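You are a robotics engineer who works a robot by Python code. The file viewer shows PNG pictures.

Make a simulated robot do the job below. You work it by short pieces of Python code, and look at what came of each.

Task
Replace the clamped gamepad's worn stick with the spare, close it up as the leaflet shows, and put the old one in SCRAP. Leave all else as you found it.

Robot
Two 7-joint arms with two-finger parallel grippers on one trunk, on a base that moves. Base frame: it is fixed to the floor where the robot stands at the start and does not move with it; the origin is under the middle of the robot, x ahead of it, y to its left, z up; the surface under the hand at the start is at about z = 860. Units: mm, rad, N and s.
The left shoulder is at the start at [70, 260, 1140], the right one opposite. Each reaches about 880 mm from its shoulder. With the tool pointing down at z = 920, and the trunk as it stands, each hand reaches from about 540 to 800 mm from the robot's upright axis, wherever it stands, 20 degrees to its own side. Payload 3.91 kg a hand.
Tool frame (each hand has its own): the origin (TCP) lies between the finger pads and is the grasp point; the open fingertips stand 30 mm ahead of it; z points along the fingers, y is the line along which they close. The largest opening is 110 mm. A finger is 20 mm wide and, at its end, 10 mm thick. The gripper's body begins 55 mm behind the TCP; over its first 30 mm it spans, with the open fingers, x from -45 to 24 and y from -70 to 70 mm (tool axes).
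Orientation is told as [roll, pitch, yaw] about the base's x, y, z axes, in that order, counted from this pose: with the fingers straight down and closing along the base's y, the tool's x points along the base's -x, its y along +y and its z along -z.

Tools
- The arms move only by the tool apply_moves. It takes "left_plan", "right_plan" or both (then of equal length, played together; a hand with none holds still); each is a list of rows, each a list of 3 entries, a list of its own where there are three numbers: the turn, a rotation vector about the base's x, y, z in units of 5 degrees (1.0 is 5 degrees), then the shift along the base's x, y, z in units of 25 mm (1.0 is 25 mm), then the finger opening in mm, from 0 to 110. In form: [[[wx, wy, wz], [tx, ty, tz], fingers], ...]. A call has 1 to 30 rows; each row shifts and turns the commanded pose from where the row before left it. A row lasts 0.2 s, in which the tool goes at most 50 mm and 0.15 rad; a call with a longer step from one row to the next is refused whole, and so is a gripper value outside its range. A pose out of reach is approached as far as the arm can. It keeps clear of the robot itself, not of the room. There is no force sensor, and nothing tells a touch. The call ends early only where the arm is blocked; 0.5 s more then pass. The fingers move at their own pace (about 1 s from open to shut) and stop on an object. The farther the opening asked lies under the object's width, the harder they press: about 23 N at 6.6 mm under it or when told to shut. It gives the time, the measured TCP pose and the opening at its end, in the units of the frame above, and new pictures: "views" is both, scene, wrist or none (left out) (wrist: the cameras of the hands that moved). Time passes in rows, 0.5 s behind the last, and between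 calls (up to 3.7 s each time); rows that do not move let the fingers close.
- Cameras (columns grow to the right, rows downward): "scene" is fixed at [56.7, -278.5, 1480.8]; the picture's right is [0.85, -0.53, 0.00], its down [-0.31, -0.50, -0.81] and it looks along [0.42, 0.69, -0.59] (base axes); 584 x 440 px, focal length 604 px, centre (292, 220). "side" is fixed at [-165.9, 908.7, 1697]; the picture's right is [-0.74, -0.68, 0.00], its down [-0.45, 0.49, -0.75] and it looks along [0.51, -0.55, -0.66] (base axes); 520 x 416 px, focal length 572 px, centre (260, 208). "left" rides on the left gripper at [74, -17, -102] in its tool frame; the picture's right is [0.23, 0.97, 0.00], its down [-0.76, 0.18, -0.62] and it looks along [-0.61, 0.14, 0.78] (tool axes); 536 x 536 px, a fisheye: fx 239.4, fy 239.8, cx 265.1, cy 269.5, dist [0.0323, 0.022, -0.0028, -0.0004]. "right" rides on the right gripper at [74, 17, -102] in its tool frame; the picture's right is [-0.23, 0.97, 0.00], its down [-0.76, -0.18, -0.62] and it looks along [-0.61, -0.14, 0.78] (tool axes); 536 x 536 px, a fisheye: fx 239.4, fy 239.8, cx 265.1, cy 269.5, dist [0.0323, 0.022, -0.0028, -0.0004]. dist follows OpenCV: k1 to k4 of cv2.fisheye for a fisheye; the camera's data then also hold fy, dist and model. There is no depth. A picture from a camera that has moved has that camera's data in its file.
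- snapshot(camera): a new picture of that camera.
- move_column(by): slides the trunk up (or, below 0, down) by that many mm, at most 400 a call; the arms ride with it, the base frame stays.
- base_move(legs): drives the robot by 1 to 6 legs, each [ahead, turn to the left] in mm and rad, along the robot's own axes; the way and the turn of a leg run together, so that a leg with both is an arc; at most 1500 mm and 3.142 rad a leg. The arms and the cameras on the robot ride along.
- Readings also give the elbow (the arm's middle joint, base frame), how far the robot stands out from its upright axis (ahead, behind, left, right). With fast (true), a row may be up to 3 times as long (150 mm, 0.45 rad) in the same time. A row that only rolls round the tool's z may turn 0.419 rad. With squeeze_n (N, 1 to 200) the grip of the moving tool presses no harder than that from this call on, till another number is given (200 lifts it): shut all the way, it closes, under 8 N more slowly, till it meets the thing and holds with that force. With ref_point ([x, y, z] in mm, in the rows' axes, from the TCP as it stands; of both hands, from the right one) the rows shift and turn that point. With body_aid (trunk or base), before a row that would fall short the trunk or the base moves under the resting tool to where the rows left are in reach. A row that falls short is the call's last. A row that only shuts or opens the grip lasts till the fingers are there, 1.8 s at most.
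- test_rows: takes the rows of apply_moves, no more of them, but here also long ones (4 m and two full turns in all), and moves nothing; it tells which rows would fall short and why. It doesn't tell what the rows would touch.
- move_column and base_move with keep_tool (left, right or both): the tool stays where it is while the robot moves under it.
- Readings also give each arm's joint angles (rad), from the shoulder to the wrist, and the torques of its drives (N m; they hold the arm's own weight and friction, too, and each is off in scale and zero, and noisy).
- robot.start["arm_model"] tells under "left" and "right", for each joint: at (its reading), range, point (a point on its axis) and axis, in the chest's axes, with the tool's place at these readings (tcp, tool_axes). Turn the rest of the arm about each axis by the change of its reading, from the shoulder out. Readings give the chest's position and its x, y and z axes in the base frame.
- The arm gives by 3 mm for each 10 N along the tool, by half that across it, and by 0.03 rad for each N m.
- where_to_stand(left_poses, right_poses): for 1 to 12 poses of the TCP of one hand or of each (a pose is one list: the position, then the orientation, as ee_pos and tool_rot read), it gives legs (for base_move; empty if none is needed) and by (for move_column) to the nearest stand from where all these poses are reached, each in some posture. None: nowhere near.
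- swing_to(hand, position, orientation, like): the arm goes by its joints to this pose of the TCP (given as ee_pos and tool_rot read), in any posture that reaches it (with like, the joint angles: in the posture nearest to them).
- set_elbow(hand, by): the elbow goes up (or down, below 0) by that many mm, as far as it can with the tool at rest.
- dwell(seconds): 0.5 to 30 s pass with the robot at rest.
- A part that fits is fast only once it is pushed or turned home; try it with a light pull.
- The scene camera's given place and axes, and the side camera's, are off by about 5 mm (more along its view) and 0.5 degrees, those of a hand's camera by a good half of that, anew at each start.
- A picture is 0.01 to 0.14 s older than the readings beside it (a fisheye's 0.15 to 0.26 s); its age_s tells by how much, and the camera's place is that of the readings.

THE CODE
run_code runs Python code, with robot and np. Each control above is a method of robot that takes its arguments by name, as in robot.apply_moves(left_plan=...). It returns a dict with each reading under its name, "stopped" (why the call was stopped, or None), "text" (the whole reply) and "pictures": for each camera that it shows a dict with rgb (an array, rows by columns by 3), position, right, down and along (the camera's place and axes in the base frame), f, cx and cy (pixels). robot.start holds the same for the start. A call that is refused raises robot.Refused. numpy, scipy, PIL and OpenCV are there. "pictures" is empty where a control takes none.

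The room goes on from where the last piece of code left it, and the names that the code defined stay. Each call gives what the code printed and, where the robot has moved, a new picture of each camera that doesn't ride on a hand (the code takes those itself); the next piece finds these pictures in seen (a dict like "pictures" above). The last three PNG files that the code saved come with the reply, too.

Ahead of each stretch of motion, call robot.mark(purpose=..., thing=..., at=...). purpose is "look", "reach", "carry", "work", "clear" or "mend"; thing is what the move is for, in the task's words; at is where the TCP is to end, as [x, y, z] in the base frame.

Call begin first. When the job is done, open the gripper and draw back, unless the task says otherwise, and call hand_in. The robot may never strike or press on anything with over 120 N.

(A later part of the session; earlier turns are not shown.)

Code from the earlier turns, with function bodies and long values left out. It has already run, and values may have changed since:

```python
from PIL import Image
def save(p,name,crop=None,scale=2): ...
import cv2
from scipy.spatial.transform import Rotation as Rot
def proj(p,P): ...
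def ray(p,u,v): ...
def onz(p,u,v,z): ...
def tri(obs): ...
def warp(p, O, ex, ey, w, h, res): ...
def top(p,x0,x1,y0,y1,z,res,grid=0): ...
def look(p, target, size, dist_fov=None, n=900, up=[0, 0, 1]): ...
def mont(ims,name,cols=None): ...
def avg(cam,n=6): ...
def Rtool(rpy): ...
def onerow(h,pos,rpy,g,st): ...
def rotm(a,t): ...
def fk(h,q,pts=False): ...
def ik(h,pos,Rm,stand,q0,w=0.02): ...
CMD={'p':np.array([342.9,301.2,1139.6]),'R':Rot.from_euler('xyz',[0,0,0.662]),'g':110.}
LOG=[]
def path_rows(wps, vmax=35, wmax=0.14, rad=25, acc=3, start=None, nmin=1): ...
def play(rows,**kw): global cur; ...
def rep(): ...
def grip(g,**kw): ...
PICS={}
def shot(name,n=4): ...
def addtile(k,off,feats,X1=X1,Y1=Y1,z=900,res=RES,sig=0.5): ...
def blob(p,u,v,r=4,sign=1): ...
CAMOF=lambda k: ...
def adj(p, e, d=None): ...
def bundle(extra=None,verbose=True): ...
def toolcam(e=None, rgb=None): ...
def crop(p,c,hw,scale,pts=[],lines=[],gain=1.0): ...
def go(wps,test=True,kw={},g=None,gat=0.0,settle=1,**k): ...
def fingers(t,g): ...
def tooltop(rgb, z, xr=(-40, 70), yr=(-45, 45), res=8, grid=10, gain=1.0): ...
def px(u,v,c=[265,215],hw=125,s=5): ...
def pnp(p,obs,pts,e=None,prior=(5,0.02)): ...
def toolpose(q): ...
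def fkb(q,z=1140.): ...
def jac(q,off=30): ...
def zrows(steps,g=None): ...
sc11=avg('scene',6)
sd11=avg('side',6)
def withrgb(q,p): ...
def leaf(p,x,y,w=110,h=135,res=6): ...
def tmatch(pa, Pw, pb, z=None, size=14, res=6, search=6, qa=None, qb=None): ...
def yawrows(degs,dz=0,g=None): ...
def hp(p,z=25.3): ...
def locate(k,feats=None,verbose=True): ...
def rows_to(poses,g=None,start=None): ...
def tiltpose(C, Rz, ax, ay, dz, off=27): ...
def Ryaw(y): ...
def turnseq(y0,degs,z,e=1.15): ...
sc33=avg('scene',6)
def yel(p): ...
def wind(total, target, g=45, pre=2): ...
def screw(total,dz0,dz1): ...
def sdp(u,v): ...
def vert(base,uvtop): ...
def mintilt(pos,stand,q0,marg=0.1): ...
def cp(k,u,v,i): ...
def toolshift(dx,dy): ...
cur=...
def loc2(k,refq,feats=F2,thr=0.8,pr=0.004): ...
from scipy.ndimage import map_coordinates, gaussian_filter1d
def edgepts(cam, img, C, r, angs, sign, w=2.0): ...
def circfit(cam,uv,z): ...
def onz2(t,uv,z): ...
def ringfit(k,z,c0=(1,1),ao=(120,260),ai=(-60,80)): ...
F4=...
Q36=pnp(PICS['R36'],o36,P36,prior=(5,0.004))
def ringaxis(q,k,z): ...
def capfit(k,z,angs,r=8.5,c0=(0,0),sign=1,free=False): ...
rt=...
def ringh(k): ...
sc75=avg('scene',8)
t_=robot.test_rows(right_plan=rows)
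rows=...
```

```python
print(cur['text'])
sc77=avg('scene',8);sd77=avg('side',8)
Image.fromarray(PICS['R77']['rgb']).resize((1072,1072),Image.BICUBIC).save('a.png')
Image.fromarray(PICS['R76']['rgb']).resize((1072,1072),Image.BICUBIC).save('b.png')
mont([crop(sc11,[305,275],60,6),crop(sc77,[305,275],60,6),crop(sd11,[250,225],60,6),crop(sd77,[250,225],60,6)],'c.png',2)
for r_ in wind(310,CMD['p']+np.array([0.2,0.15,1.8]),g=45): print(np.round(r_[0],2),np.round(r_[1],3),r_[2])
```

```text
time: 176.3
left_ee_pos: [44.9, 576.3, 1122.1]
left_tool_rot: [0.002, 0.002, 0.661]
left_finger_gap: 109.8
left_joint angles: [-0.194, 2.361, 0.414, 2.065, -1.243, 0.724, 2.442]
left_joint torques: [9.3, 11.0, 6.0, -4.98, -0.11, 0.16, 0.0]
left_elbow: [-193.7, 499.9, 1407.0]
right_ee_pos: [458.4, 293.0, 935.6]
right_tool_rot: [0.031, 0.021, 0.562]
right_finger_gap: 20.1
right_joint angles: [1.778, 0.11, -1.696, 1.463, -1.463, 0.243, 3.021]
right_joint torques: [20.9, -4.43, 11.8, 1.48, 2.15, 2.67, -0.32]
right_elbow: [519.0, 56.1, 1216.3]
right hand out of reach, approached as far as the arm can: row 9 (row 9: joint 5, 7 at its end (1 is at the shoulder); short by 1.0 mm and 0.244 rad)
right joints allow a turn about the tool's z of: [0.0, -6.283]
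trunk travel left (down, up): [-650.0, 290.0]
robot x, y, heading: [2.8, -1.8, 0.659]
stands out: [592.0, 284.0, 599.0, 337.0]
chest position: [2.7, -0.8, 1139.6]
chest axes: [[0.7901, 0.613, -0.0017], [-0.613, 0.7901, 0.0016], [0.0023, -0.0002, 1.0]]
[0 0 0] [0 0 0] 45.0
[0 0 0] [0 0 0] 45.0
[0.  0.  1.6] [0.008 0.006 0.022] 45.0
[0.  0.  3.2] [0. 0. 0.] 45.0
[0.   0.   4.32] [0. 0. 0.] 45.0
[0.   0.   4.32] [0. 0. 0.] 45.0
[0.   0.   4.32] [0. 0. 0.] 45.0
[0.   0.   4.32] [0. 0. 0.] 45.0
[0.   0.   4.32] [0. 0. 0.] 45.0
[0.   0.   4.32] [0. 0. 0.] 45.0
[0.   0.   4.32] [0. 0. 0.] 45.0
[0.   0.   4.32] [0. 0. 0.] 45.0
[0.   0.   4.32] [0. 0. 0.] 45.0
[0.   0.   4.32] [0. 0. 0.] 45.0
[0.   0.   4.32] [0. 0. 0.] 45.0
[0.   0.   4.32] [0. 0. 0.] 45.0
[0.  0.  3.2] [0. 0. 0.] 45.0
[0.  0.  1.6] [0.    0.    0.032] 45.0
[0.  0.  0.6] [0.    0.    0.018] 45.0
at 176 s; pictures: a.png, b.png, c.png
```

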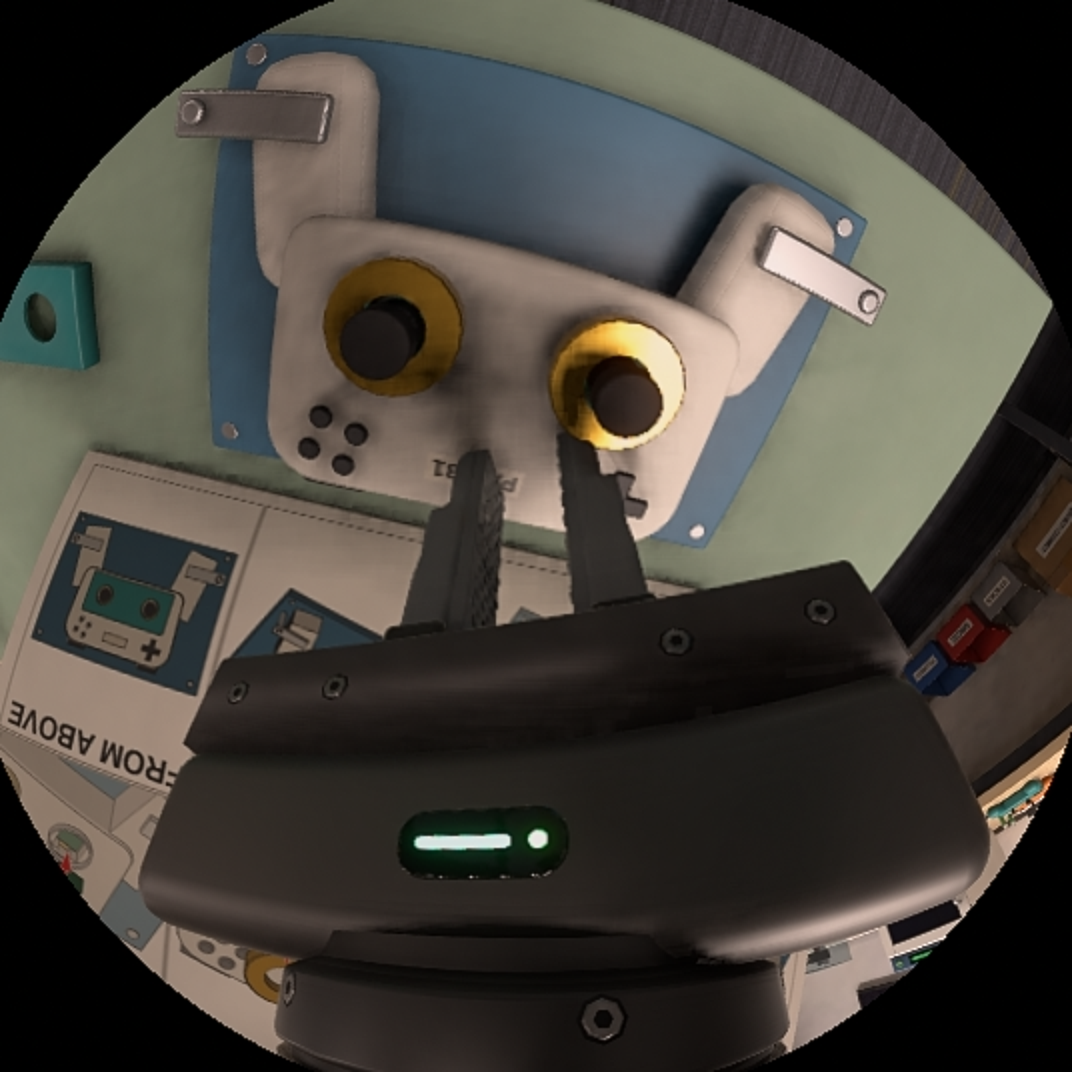

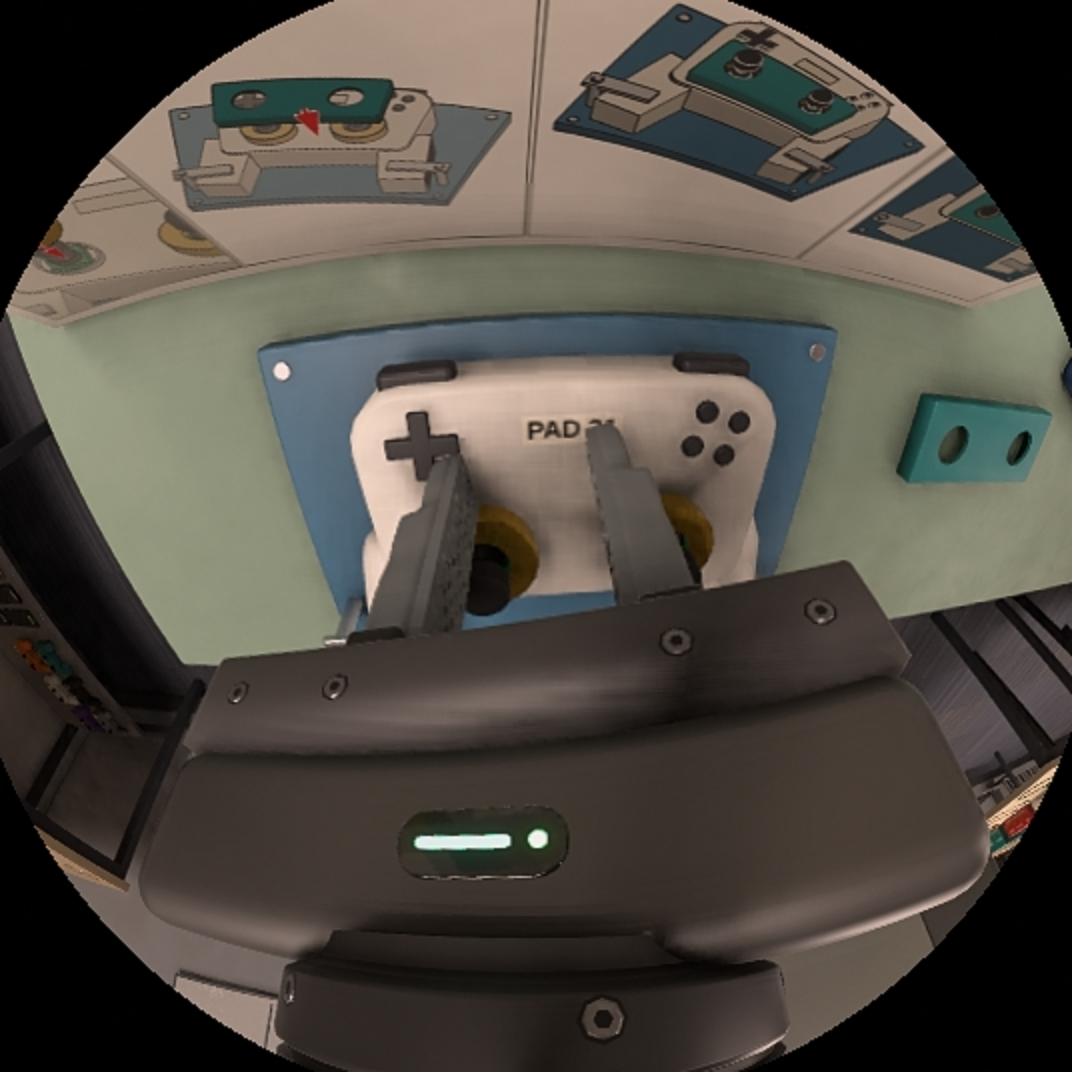

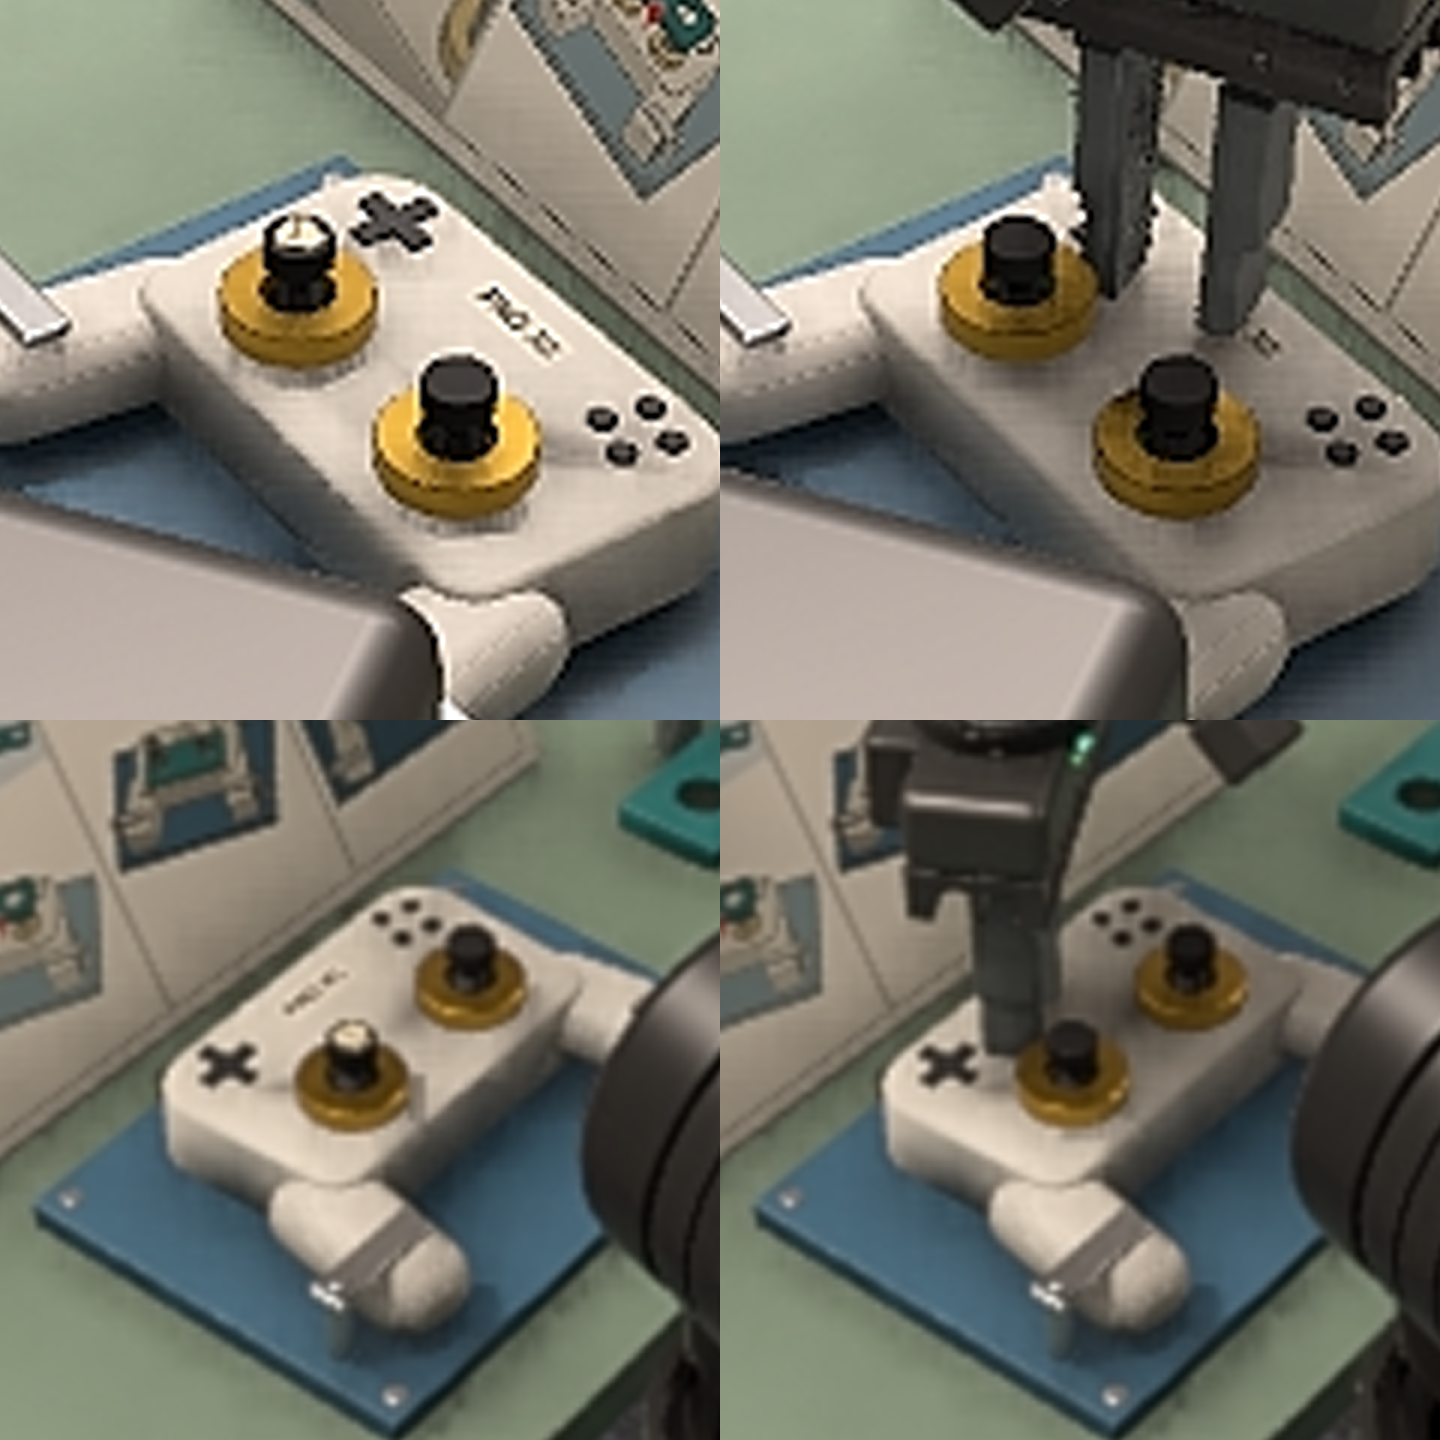

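```python
class Stop(Exception): pass
def play(rows,**kw):
    global cur
    for i in range(0,len(rows),30):
        ch=rows[i:i+30]
        cur=robot.apply_moves(right_plan=ch,**kw)
        if cur['stopped'] or 'out of reach' in cur['text']:
            print(cur['text']);raise Stop('move did not run through')
        for w,t,g in ch:
            CMD['p']=CMD['p']+np.array(t)*25;CMD['R']=Rot.from_rotvec(np.array(w)*np.radians(5))*CMD['R'];CMD['g']=g
    LOG.append((dict(CMD),{k:v for k,v in cur.items() if k!='pictures'}))
    rep();return cur
rows=[[[0,0,0.6],[3/25,0,1/25],22.0],[[0,0,0.6],[2.5/25,-0.3/25,2/25],22.0],[[0,0,0.4],[0.5/25,0,6/25],22.0],[[0,0,0.4],[0,0,14/25],22.0],[[0,0,0.4],[0,0,12/25],22.0],[[0,0,0],[0,0,5/25],22.0],[[0,0,0],[0,0,0],22.0],[[0,0,0],[0,0,0],22.0]]
t_=robot.test_rows(right_plan=rows);print(t_['text'])
```

```text
every row is in reach
at 176 s; pictures: scene, side
```

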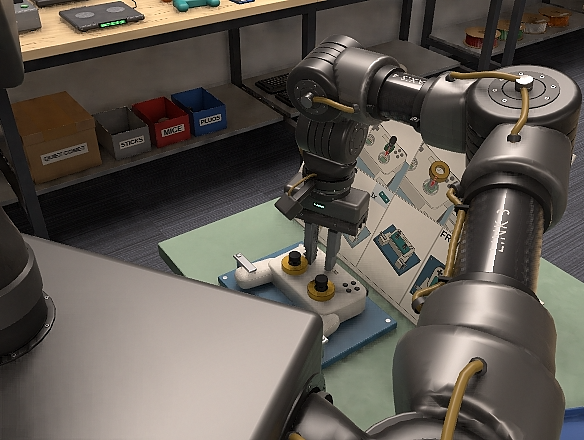

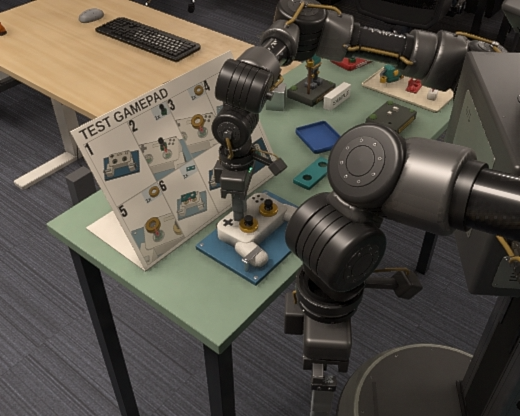

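```python
rows=[[[0,0,0],[3/25,0,1/25],22.0],[[0,0,0],[2.5/25,-0.3/25,2/25],22.0],[[0,0,0.1],[0.5/25,0,6/25],22.0],[[0,0,0.5],[0,0,14/25],22.0],[[0,0,0.8],[0,0,12/25],22.0],[[0,0,0.6],[0,0,5/25],22.0],[[0,0,0],[0,0,0],22.0],[[0,0,0],[0,0,0],22.0]]
t_=robot.test_rows(right_plan=rows);print(t_['text'])
if 'every row' in t_['text']:
    robot.mark(purpose="mend",thing="ring",at=[459,292,974.5])
    play(rows)
    print(cur['text'])
    shot('R78',6)
    Image.fromarray(PICS['R78']['rgb']).resize((1072,1072),Image.BICUBIC).save('a.png')
```

```text
every row is in reach
t 178.0 cmd [429.1 308.  975. ] [0.    0.    1.372] 22.0 | meas [457.0, 294.6, 975.6] [0.045, 0.036, 0.756] 21.6 d [ 27.9 -13.4   0.6]
   q [1.962, 0.087, -1.89, 1.478, -1.29, 0.459, 2.871] tau [24.89, 3.92, 8.26, -3.53, -0.18, 0.02, -0.17] chest [-0.1, 0.4, 1139.4]
time: 178.0
left_ee_pos: [42.9, 577.8, 1123.3]
left_tool_rot: [0.0, 0.0, 0.661]
left_finger_gap: 109.8
left_joint angles: [-0.195, 2.361, 0.414, 2.065, -1.241, 0.723, 2.442]
left_joint torques: [9.28, 10.78, 5.92, -4.91, -0.06, 0.14, -0.02]
left_elbow: [-197.1, 502.2, 1404.7]
right_ee_pos: [457.0, 294.6, 975.6]
right_tool_rot: [0.045, 0.036, 0.756]
right_finger_gap: 21.6
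right_joint angles: [1.962, 0.087, -1.89, 1.478, -1.29, 0.459, 2.871]
right_joint torques: [24.89, 3.92, 8.26, -3.53, -0.18, 0.02, -0.17]
right_elbow: [499.1, 51.8, 1277.3]
right joints allow a turn about the tool's z of: [0.175, -6.283]
trunk travel left (down, up): [-650.0, 290.0]
robot x, y, heading: [2.8, -1.9, 0.659]
stands out: [594.0, 284.0, 601.0, 333.0]
chest position: [-0.1, 0.4, 1139.4]
chest axes: [[0.7904, 0.6126, 0.0002], [-0.6126, 0.7904, -0.0004], [-0.0004, 0.0002, 1.0]]
at 178 s; pictures: scene, side, a.png
```

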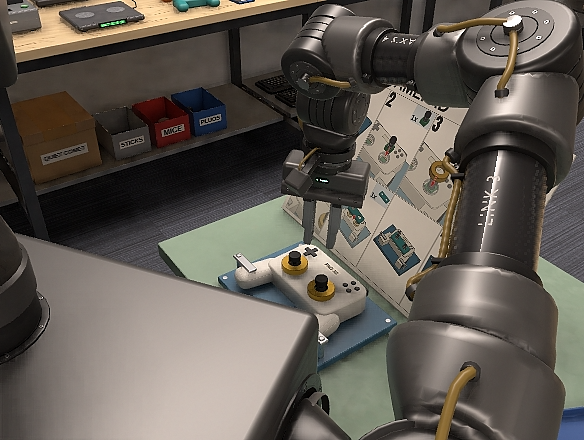

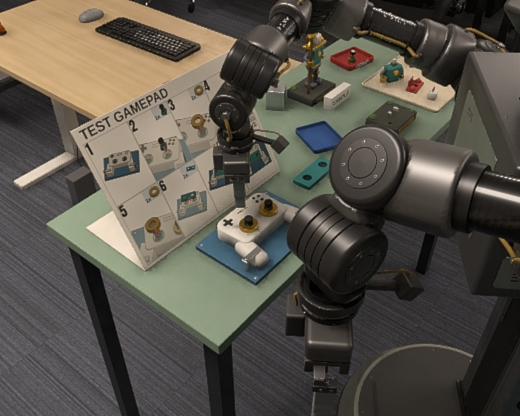

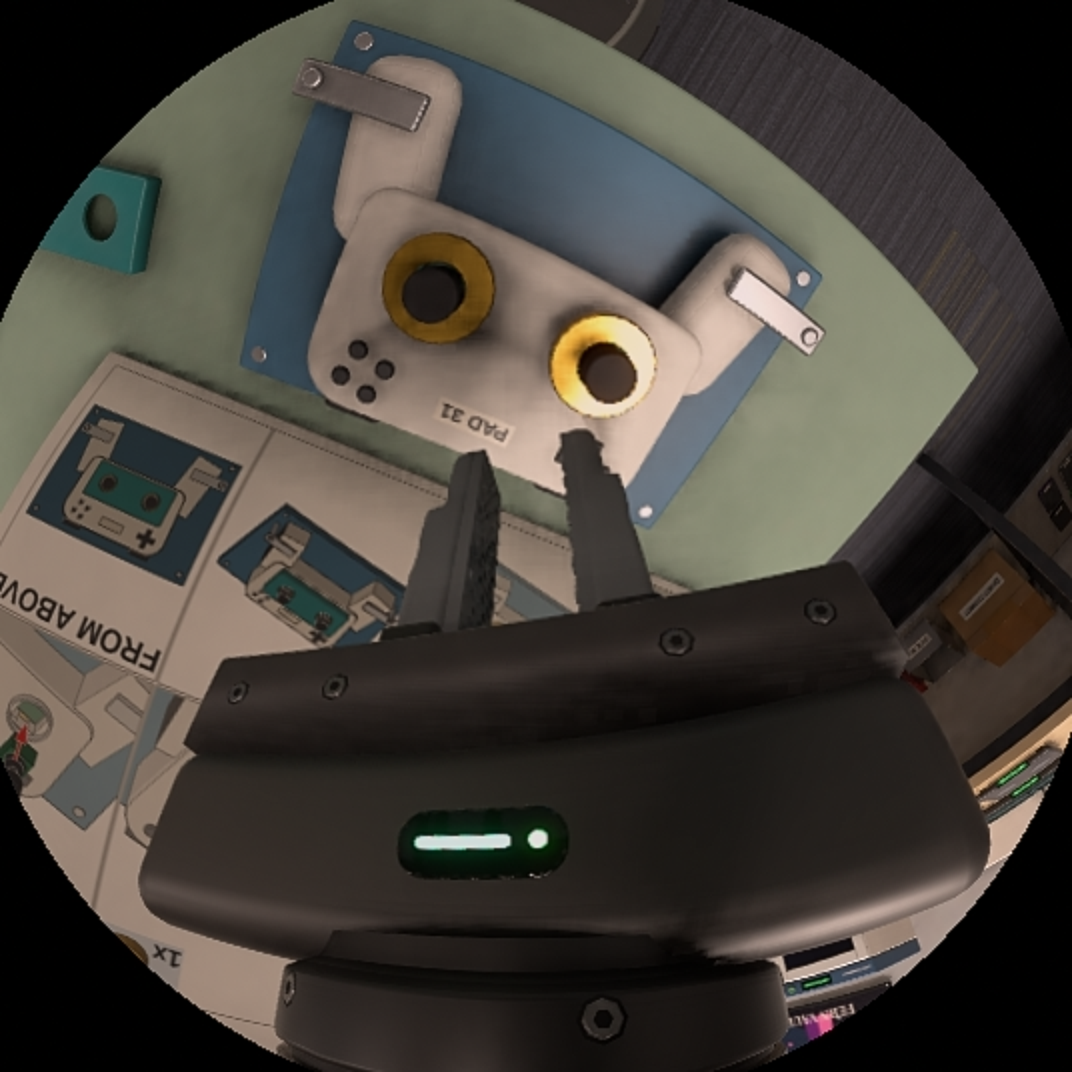

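```python
for i in (-8,-6,-5,-4): print(LOG[i][1]['time'],LOG[i][1]['robot x, y, heading'],LOG[i][1]['chest position'])
sc78=avg('scene',8);sd78=avg('side',8)
mont([crop(sc11,[305,275],55,7),crop(sc78,[305,275],55,7),crop(sd11,[250,225],55,7),crop(sd78,[250,225],55,7)],'a.png',2)
d1=np.abs(sd78['rgb'].astype(float)-sd11['rgb']).max(2);d2=np.abs(sc78['rgb'].astype(float)-sc11['rgb']).max(2)
mont([cv2.cvtColor(np.clip(d2*3,0,255).astype(np.uint8),cv2.COLOR_GRAY2RGB),cv2.cvtColor(np.clip(d1*3,0,255).astype(np.uint8),cv2.COLOR_GRAY2RGB),sc78['rgb'],sd78['rgb']],'b.png',2)
Image.fromarray(crop(PICS['R78'],[260,170],90,6,gain=1.5)).save('c.png')
```

```text
159.7 [2.3, -2.2, 0.663] [-0.7, 0.8, 1141.3]
165.1 [2.3, -2.2, 0.663] [-0.8, 0.8, 1141.2]
166.6 [2.4, -2.2, 0.663] [-0.9, 0.8, 1141.2]
170.3 [2.4, -2.1, 0.663] [-1.0, 0.9, 1141.0]
at 178 s; pictures: a.png, b.png, c.png
```

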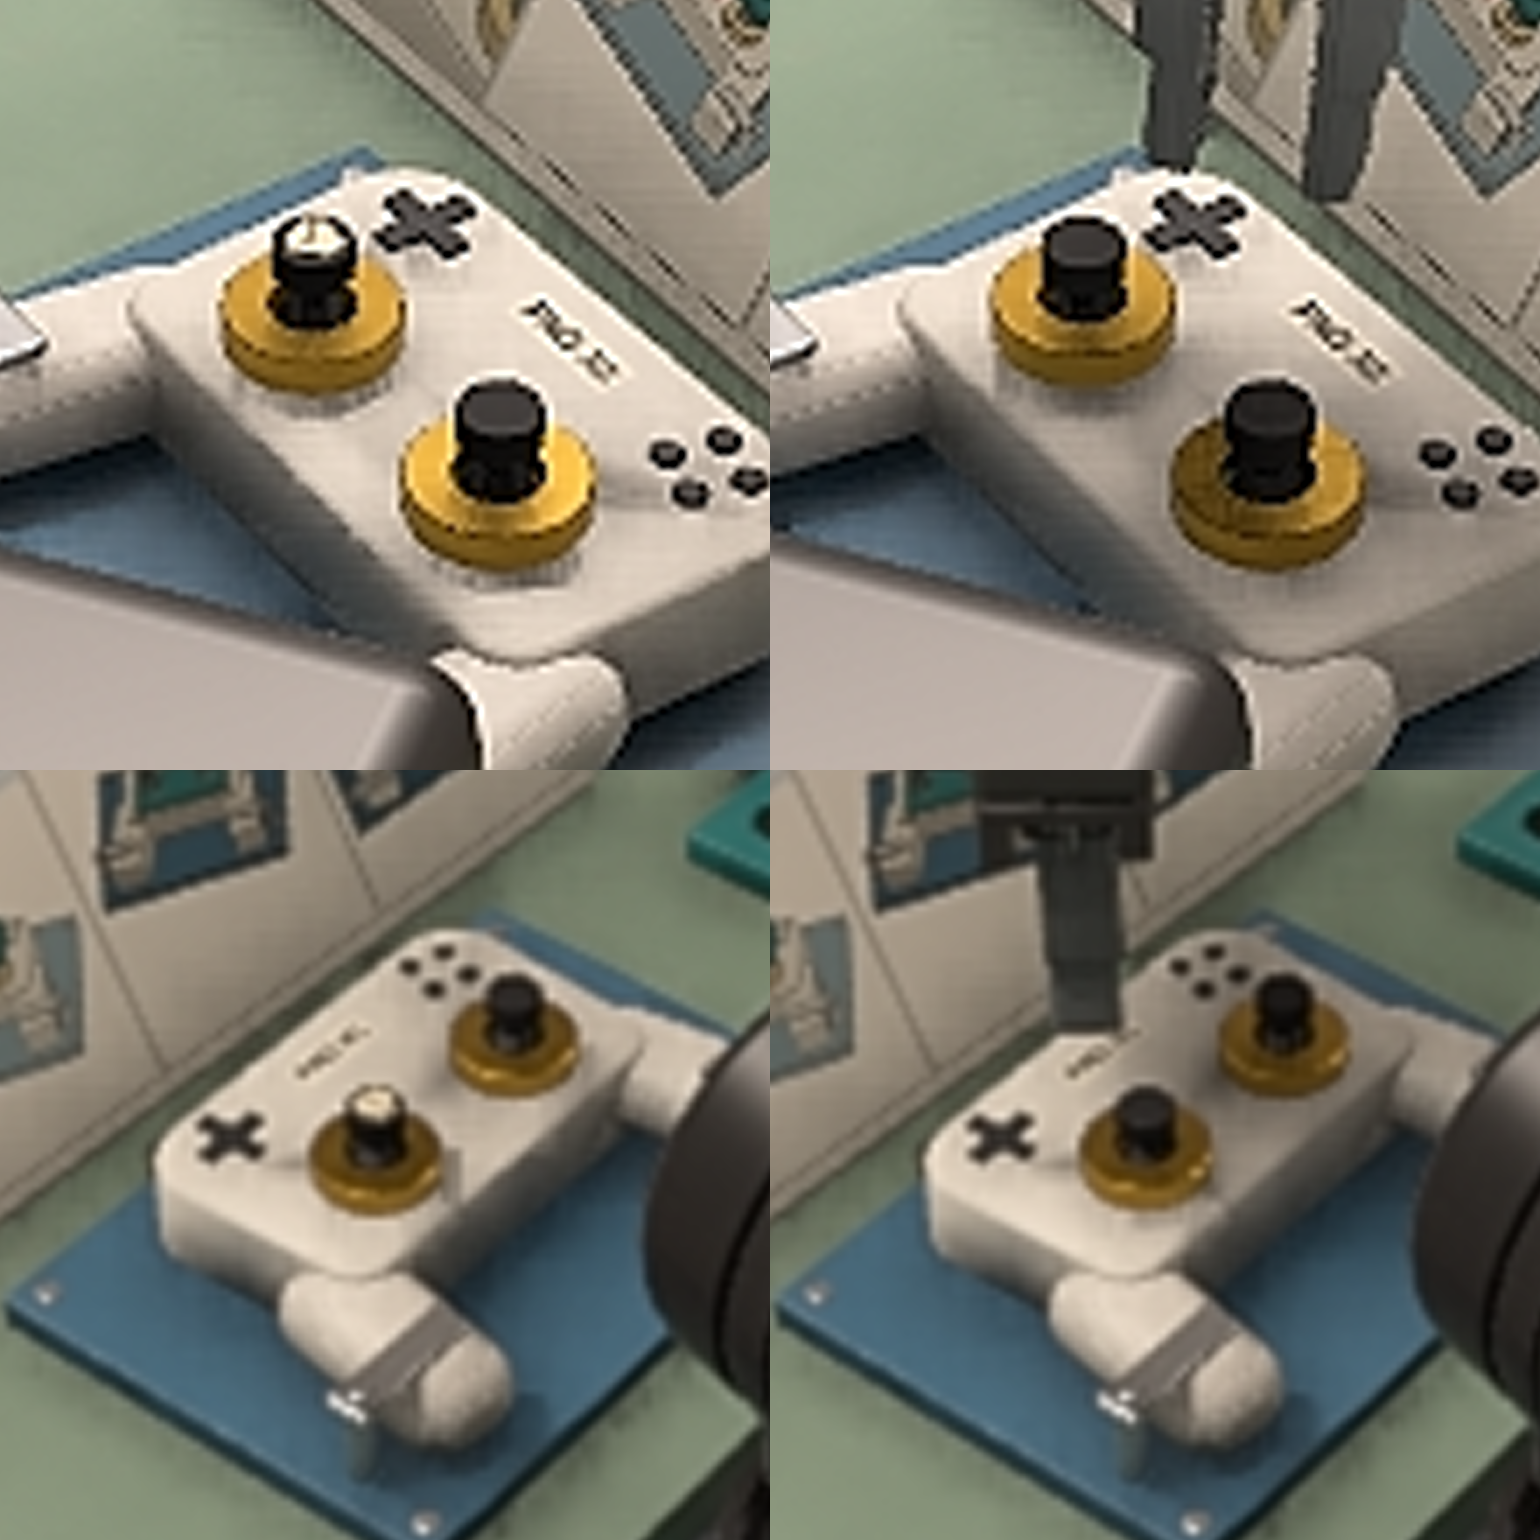

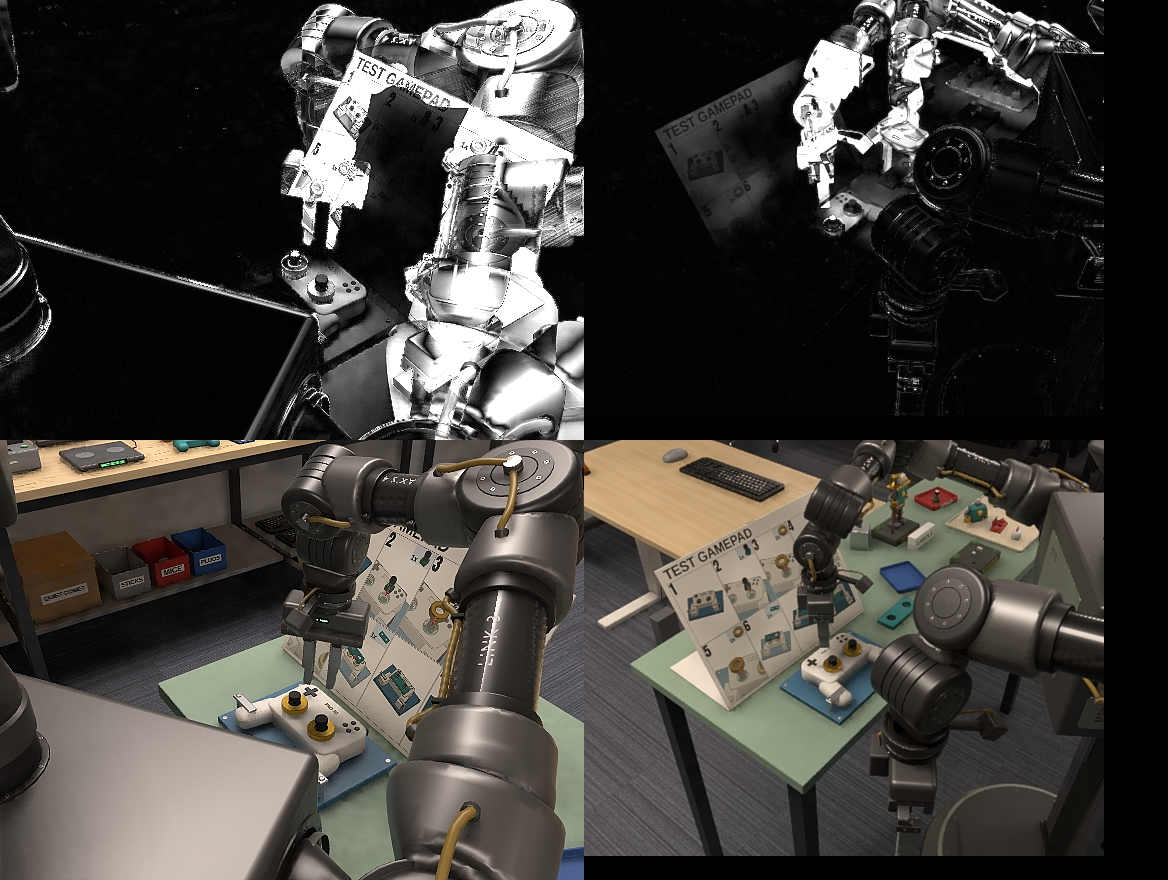

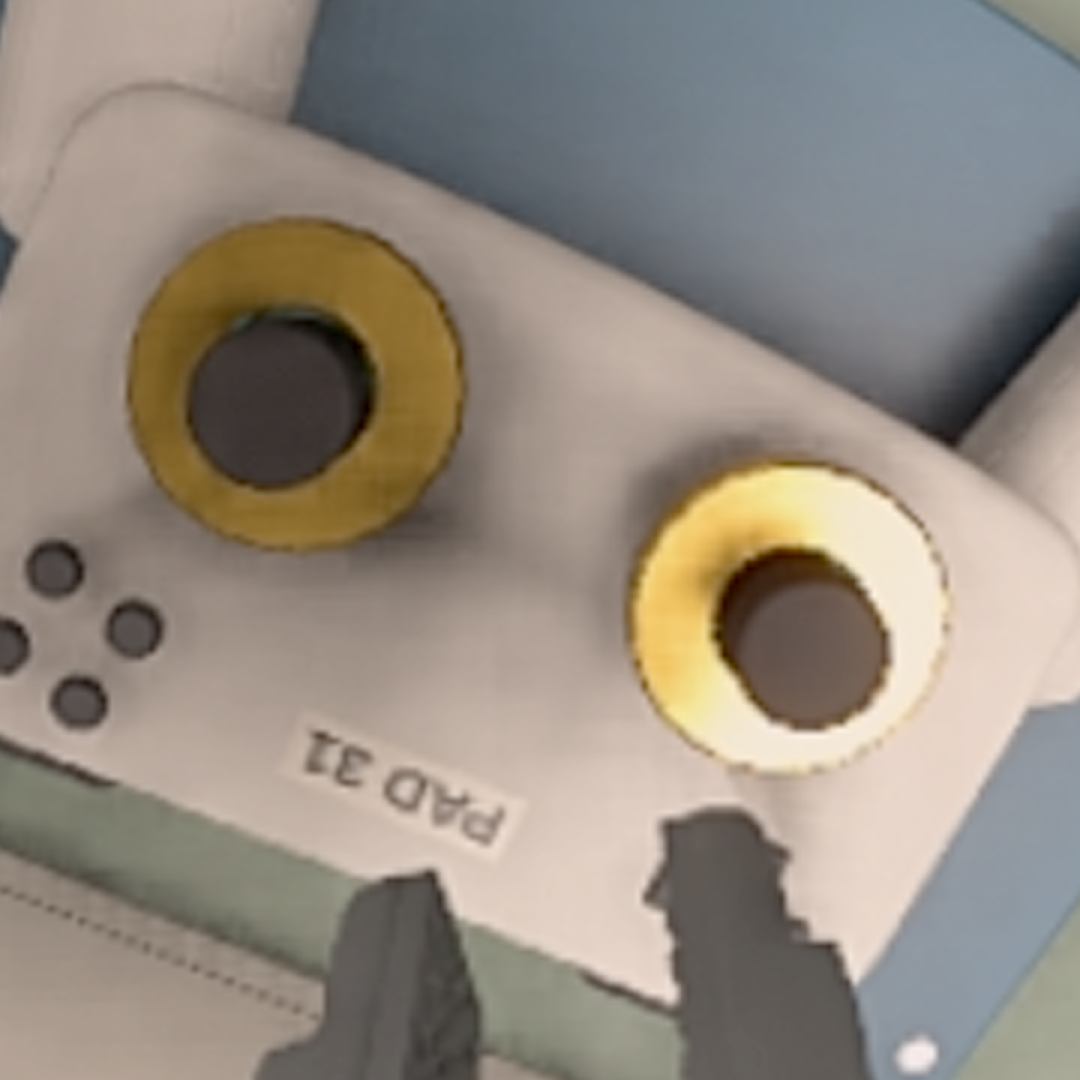

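```python
CMD['p']=np.array([457.0,294.6,975.6]);CMD['R']=Rot.from_euler('xyz',[0.045,0.036,0.756]);CMD['g']=22.0
robot.mark(purpose="mend",thing="ring",at=[421.5,307.1,938.8])
y1=0.756+np.radians(24)
r1=path_rows([([421.5,307.1,974],[0,0,y1],None)],vmax=16,wmax=0.135,acc=2)
for r_ in r1: r_[2]=45.0
tot=np.degrees(0.325+2*np.pi-y1)-20
n=int(np.ceil((tot-30)/23.));mid=(tot-30)/n
r2=yawrows([15]+[mid]*n+[15],g=45)
r3=[[[0,0,a/5],[0,0,dz/25],45.0] for a,dz in [(8,-4),(6,-8),(4,-7),(2,-3.5),(0,-1.5),(0,0),(0,0)]]
rows=r1+r2+r3;print(len(rows),len(r1),mid)
t_=robot.test_rows(right_plan=rows);print(t_['text'])
if 'every row' in t_['text']:
    play(rows)
    shot('R79',6);b=loc2('R79',Q36,F4);z_=toolpose(b)[0][2]-927
    mont([capfit('R79',z_,np.linspace(100,260,30)),crop(PICS['R79'],[265,230],60,5,gain=1.4)],'a.png',2)
```

```text
26 5 21.77545991915513
every row is in reach
t 183.3 cmd [421.5 307.1 950. ] [-0.     0.     0.325] 45.0 | meas [421.9, 307.5, 949.0] [0.001, -0.002, 0.323] 44.8 d [ 0.4  0.4 -1. ]
   q [2.168, -0.106, -2.304, 1.618, -0.747, 0.557, -2.639] tau [22.37, 7.08, 6.01, -5.11, -0.18, -0.01, -0.2] chest [-0.5, 0.5, 1140.9]
R79 ['sNL', 'sNR', 'sFR', 'b1', 'b2', 'b3', 'b4', 'bolt', 'boltR', 'good'] d [ 0.8 -3.2 -1.2] [ 9.5 -2.4  3.3] res [ 0.1 -0.2  0.4  0.4 -0.3 -0.6 -0.2  0.1 -0.   0.1 -0.1  0.1 -0.1  0.2  0.2 -0.   0.2  0.4 -0.  -0.4]
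    cmd [421.5 307.1 950. ] pnp [420.92 305.97 949.  ] [ 0.009 -0.004  0.325] at40 [420.96 306.35 909.  ]
R79 22.001921634587234 [ 0.17 -0.27] 0.14
at 183 s; pictures: scene, side, a.png
```

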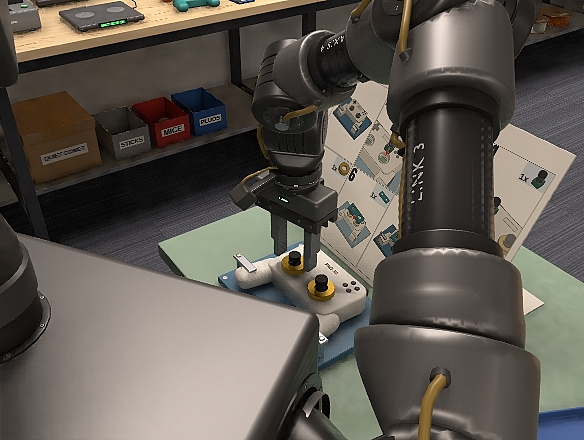

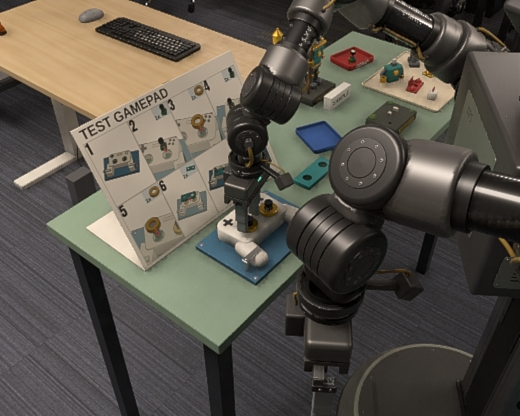

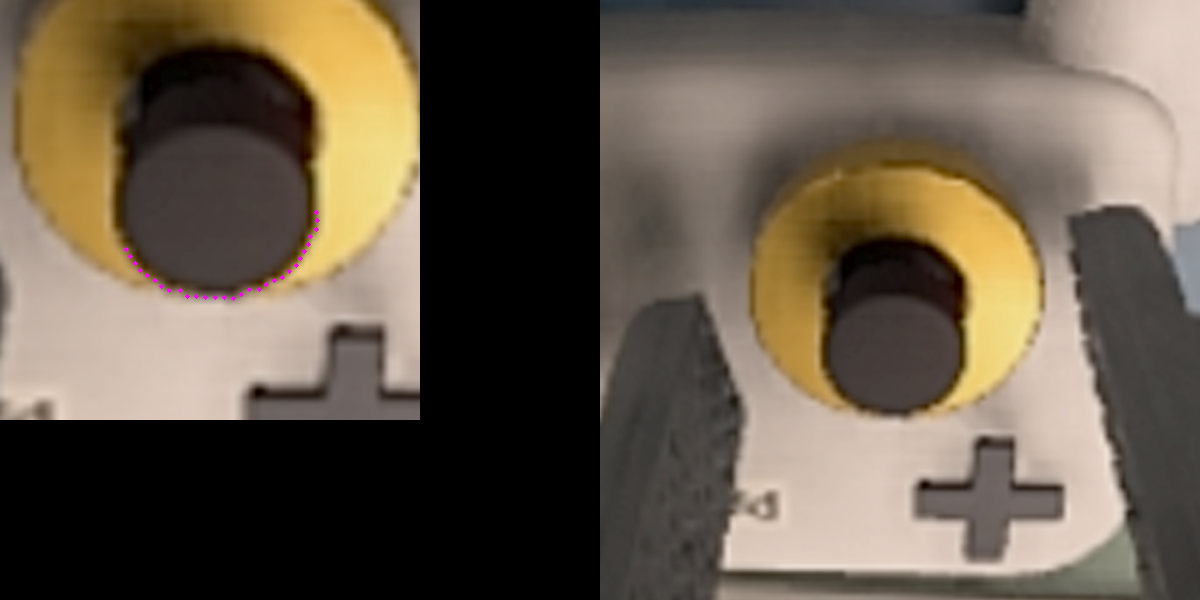

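```python
robot.mark(purpose="reach",thing="ring",at=[421.6,307.0,939.4])
rows=[[[0,0,0],[0.1/25,-0.1/25,-3/25],45.0]]+zrows([-4.2,-2.4,-1.0])+[[[0,0,0],[0,0,0],22.0]]*2
play(rows)
shot('R80',6);b=loc2('R80',Q36,F4);ringh('R80');ringh('R74');ringh('R36')
mont([rt(k) for k in ['R36','R74','R80']],'a.png',3)
```

```text
t 185.2 cmd [421.6 307.  939.4] [-0.     0.     0.325] 22.0 | meas [422.4, 307.0, 939.2] [0.001, -0.002, 0.323] 37.8 d [ 0.8  0.  -0.2]
   q [2.149, -0.11, -2.309, 1.618, -0.742, 0.538, -2.637] tau [22.45, 5.84, 5.34, -5.55, -0.23, 0.01, -0.22] chest [-0.6, 0.6, 1140.8]
R80 ['sNL', 'sNR', 'sFR', 'b1', 'b2', 'b3', 'b4', 'bolt', 'boltR', 'good'] d [ 0.1 -2.6 -0.3] [11.4 -0.9  4.7] res [ 0.1 -0.1  0.3  0.3 -0.3 -0.8 -0.   0.2 -0.   0.2 -0.2  0.1 -0.1  0.2  0.2 -0.2  0.3  0.3 -0.1 -0.2]
    cmd [421.6 307.  939.4] pnp [421.23 305.78 938.29] [ 0.009 -0.003  0.324] at40 [421.24 306.18 898.3 ]
R80 [421.6 307.  939.4] 0.33 hole 223.9 263.8 cap 262.88 263.6 diff 38.98
R74 [423.4 308.5 937.2] 0.32 hole 225.02 263.7 cap 263.9 263.3 diff 38.88
R36 [420.9 306.9 939.6] 0.32 hole 226.53 264.2 cap 266.29 264.5 diff 39.77
at 185 s; pictures: scene, side, a.png
```

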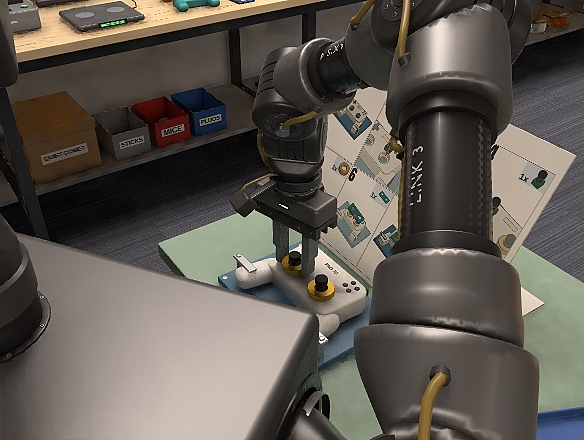

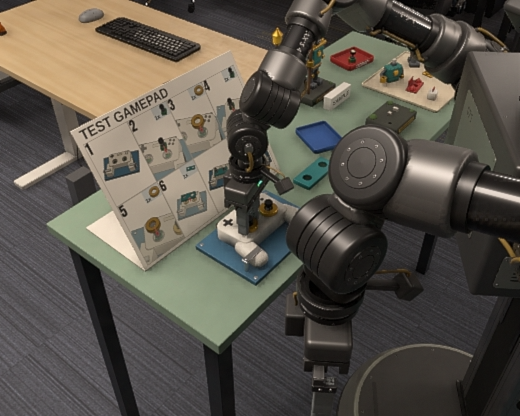

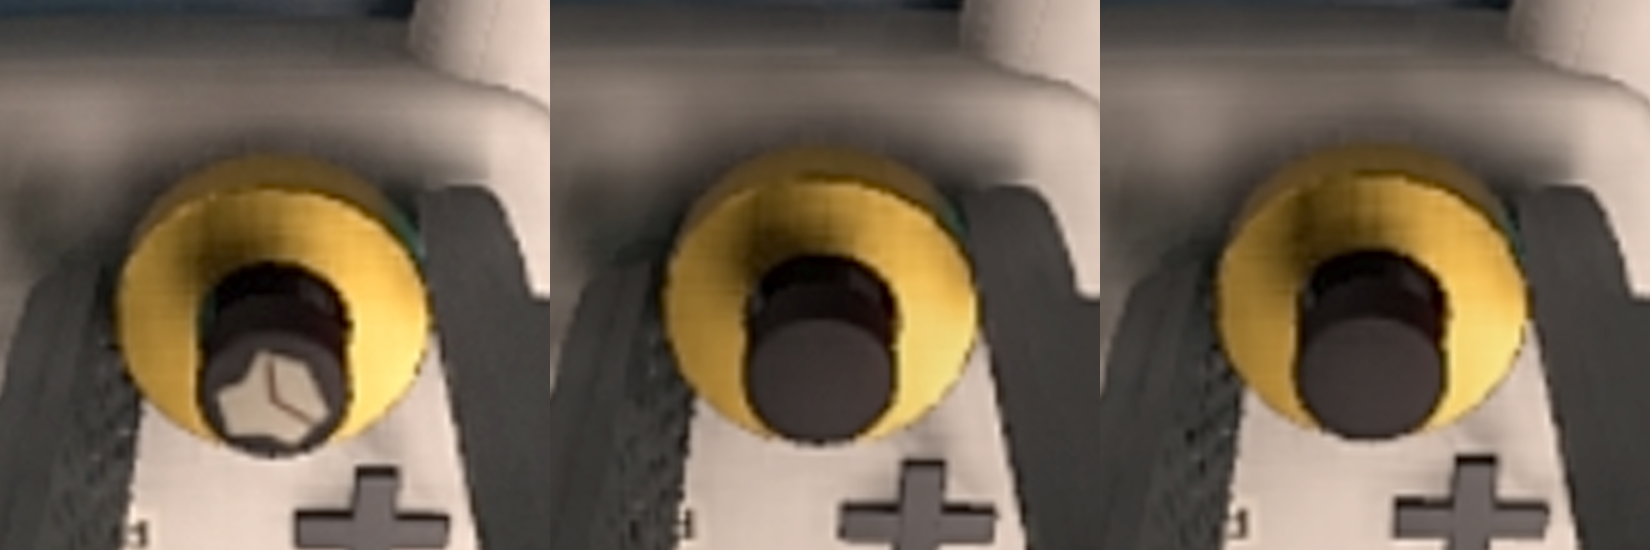

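```python
robot.mark(purpose="work",thing="ring",at=[421.3,306.9,937.7])
rows=screw(-310,-1.7,0.0);rows[0][1][0]=-0.3/25;rows[0][1][1]=-0.1/25
rows+=zrows([0,0])
t_=robot.test_rows(right_plan=rows);print(t_['text'])
if 'every row' in t_['text']:
    play(rows)
    shot('R81',6)
    for k in ['R28','R34','R37','R75','R81']: ringh(k)
    mont([rt(k) for k in ['R28','R75','R81']],'a.png',3)
    sc81=avg('scene',8)
    for p_ in (sc11,sc75,sc78,sc81): print(np.round(yel(p_)[270:280,288:296].mean(1),2))
```

```text
every row is in reach
t 189.0 cmd [421.3 306.9 937.7] [-0.     0.     1.198] 22.0 | meas [421.4, 308.3, 937.9] [0.001, -0.002, 1.189] 38.1 d [0.1 1.4 0.2]
   q [1.934, 0.002, -1.932, 1.543, -1.218, 0.372, 2.581] tau [23.27, 5.48, 6.54, -3.2, -1.17, 0.15, -0.17] chest [0.5, 1.8, 1138.9]
R28 [420.7 305.9 934.6] 1.25 hole 227.65 264.7 cap 270.11 264.6 diff 42.46
R34 [420.9 306.9 935.2] 1.2 hole 226.67 264.3 cap 267.75 264.1 diff 41.08
R37 [420.9 306.9 936.6] 1.2 hole 226.09 264.0 cap 266.33 263.9 diff 40.24
R75 [423.1 308.3 935.2] 1.2 hole 225.31 263.3 cap 265.5 263.8 diff 40.19
R81 [421.3 306.9 937.7] 1.2 hole 223.97 263.9 cap 264.28 263.9 diff 40.31
[0.31 0.4  0.35 0.35 0.34 0.3  0.13 0.06 0.05 0.05]
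[0.39 0.33 0.34 0.33 0.27 0.2  0.1  0.05 0.06 0.05]
[0.45 0.33 0.34 0.33 0.26 0.13 0.07 0.05 0.05 0.05]
[0.36 0.36 0.35 0.33 0.3  0.24 0.12 0.06 0.06 0.05]
at 189 s; pictures: scene, side, a.png
```

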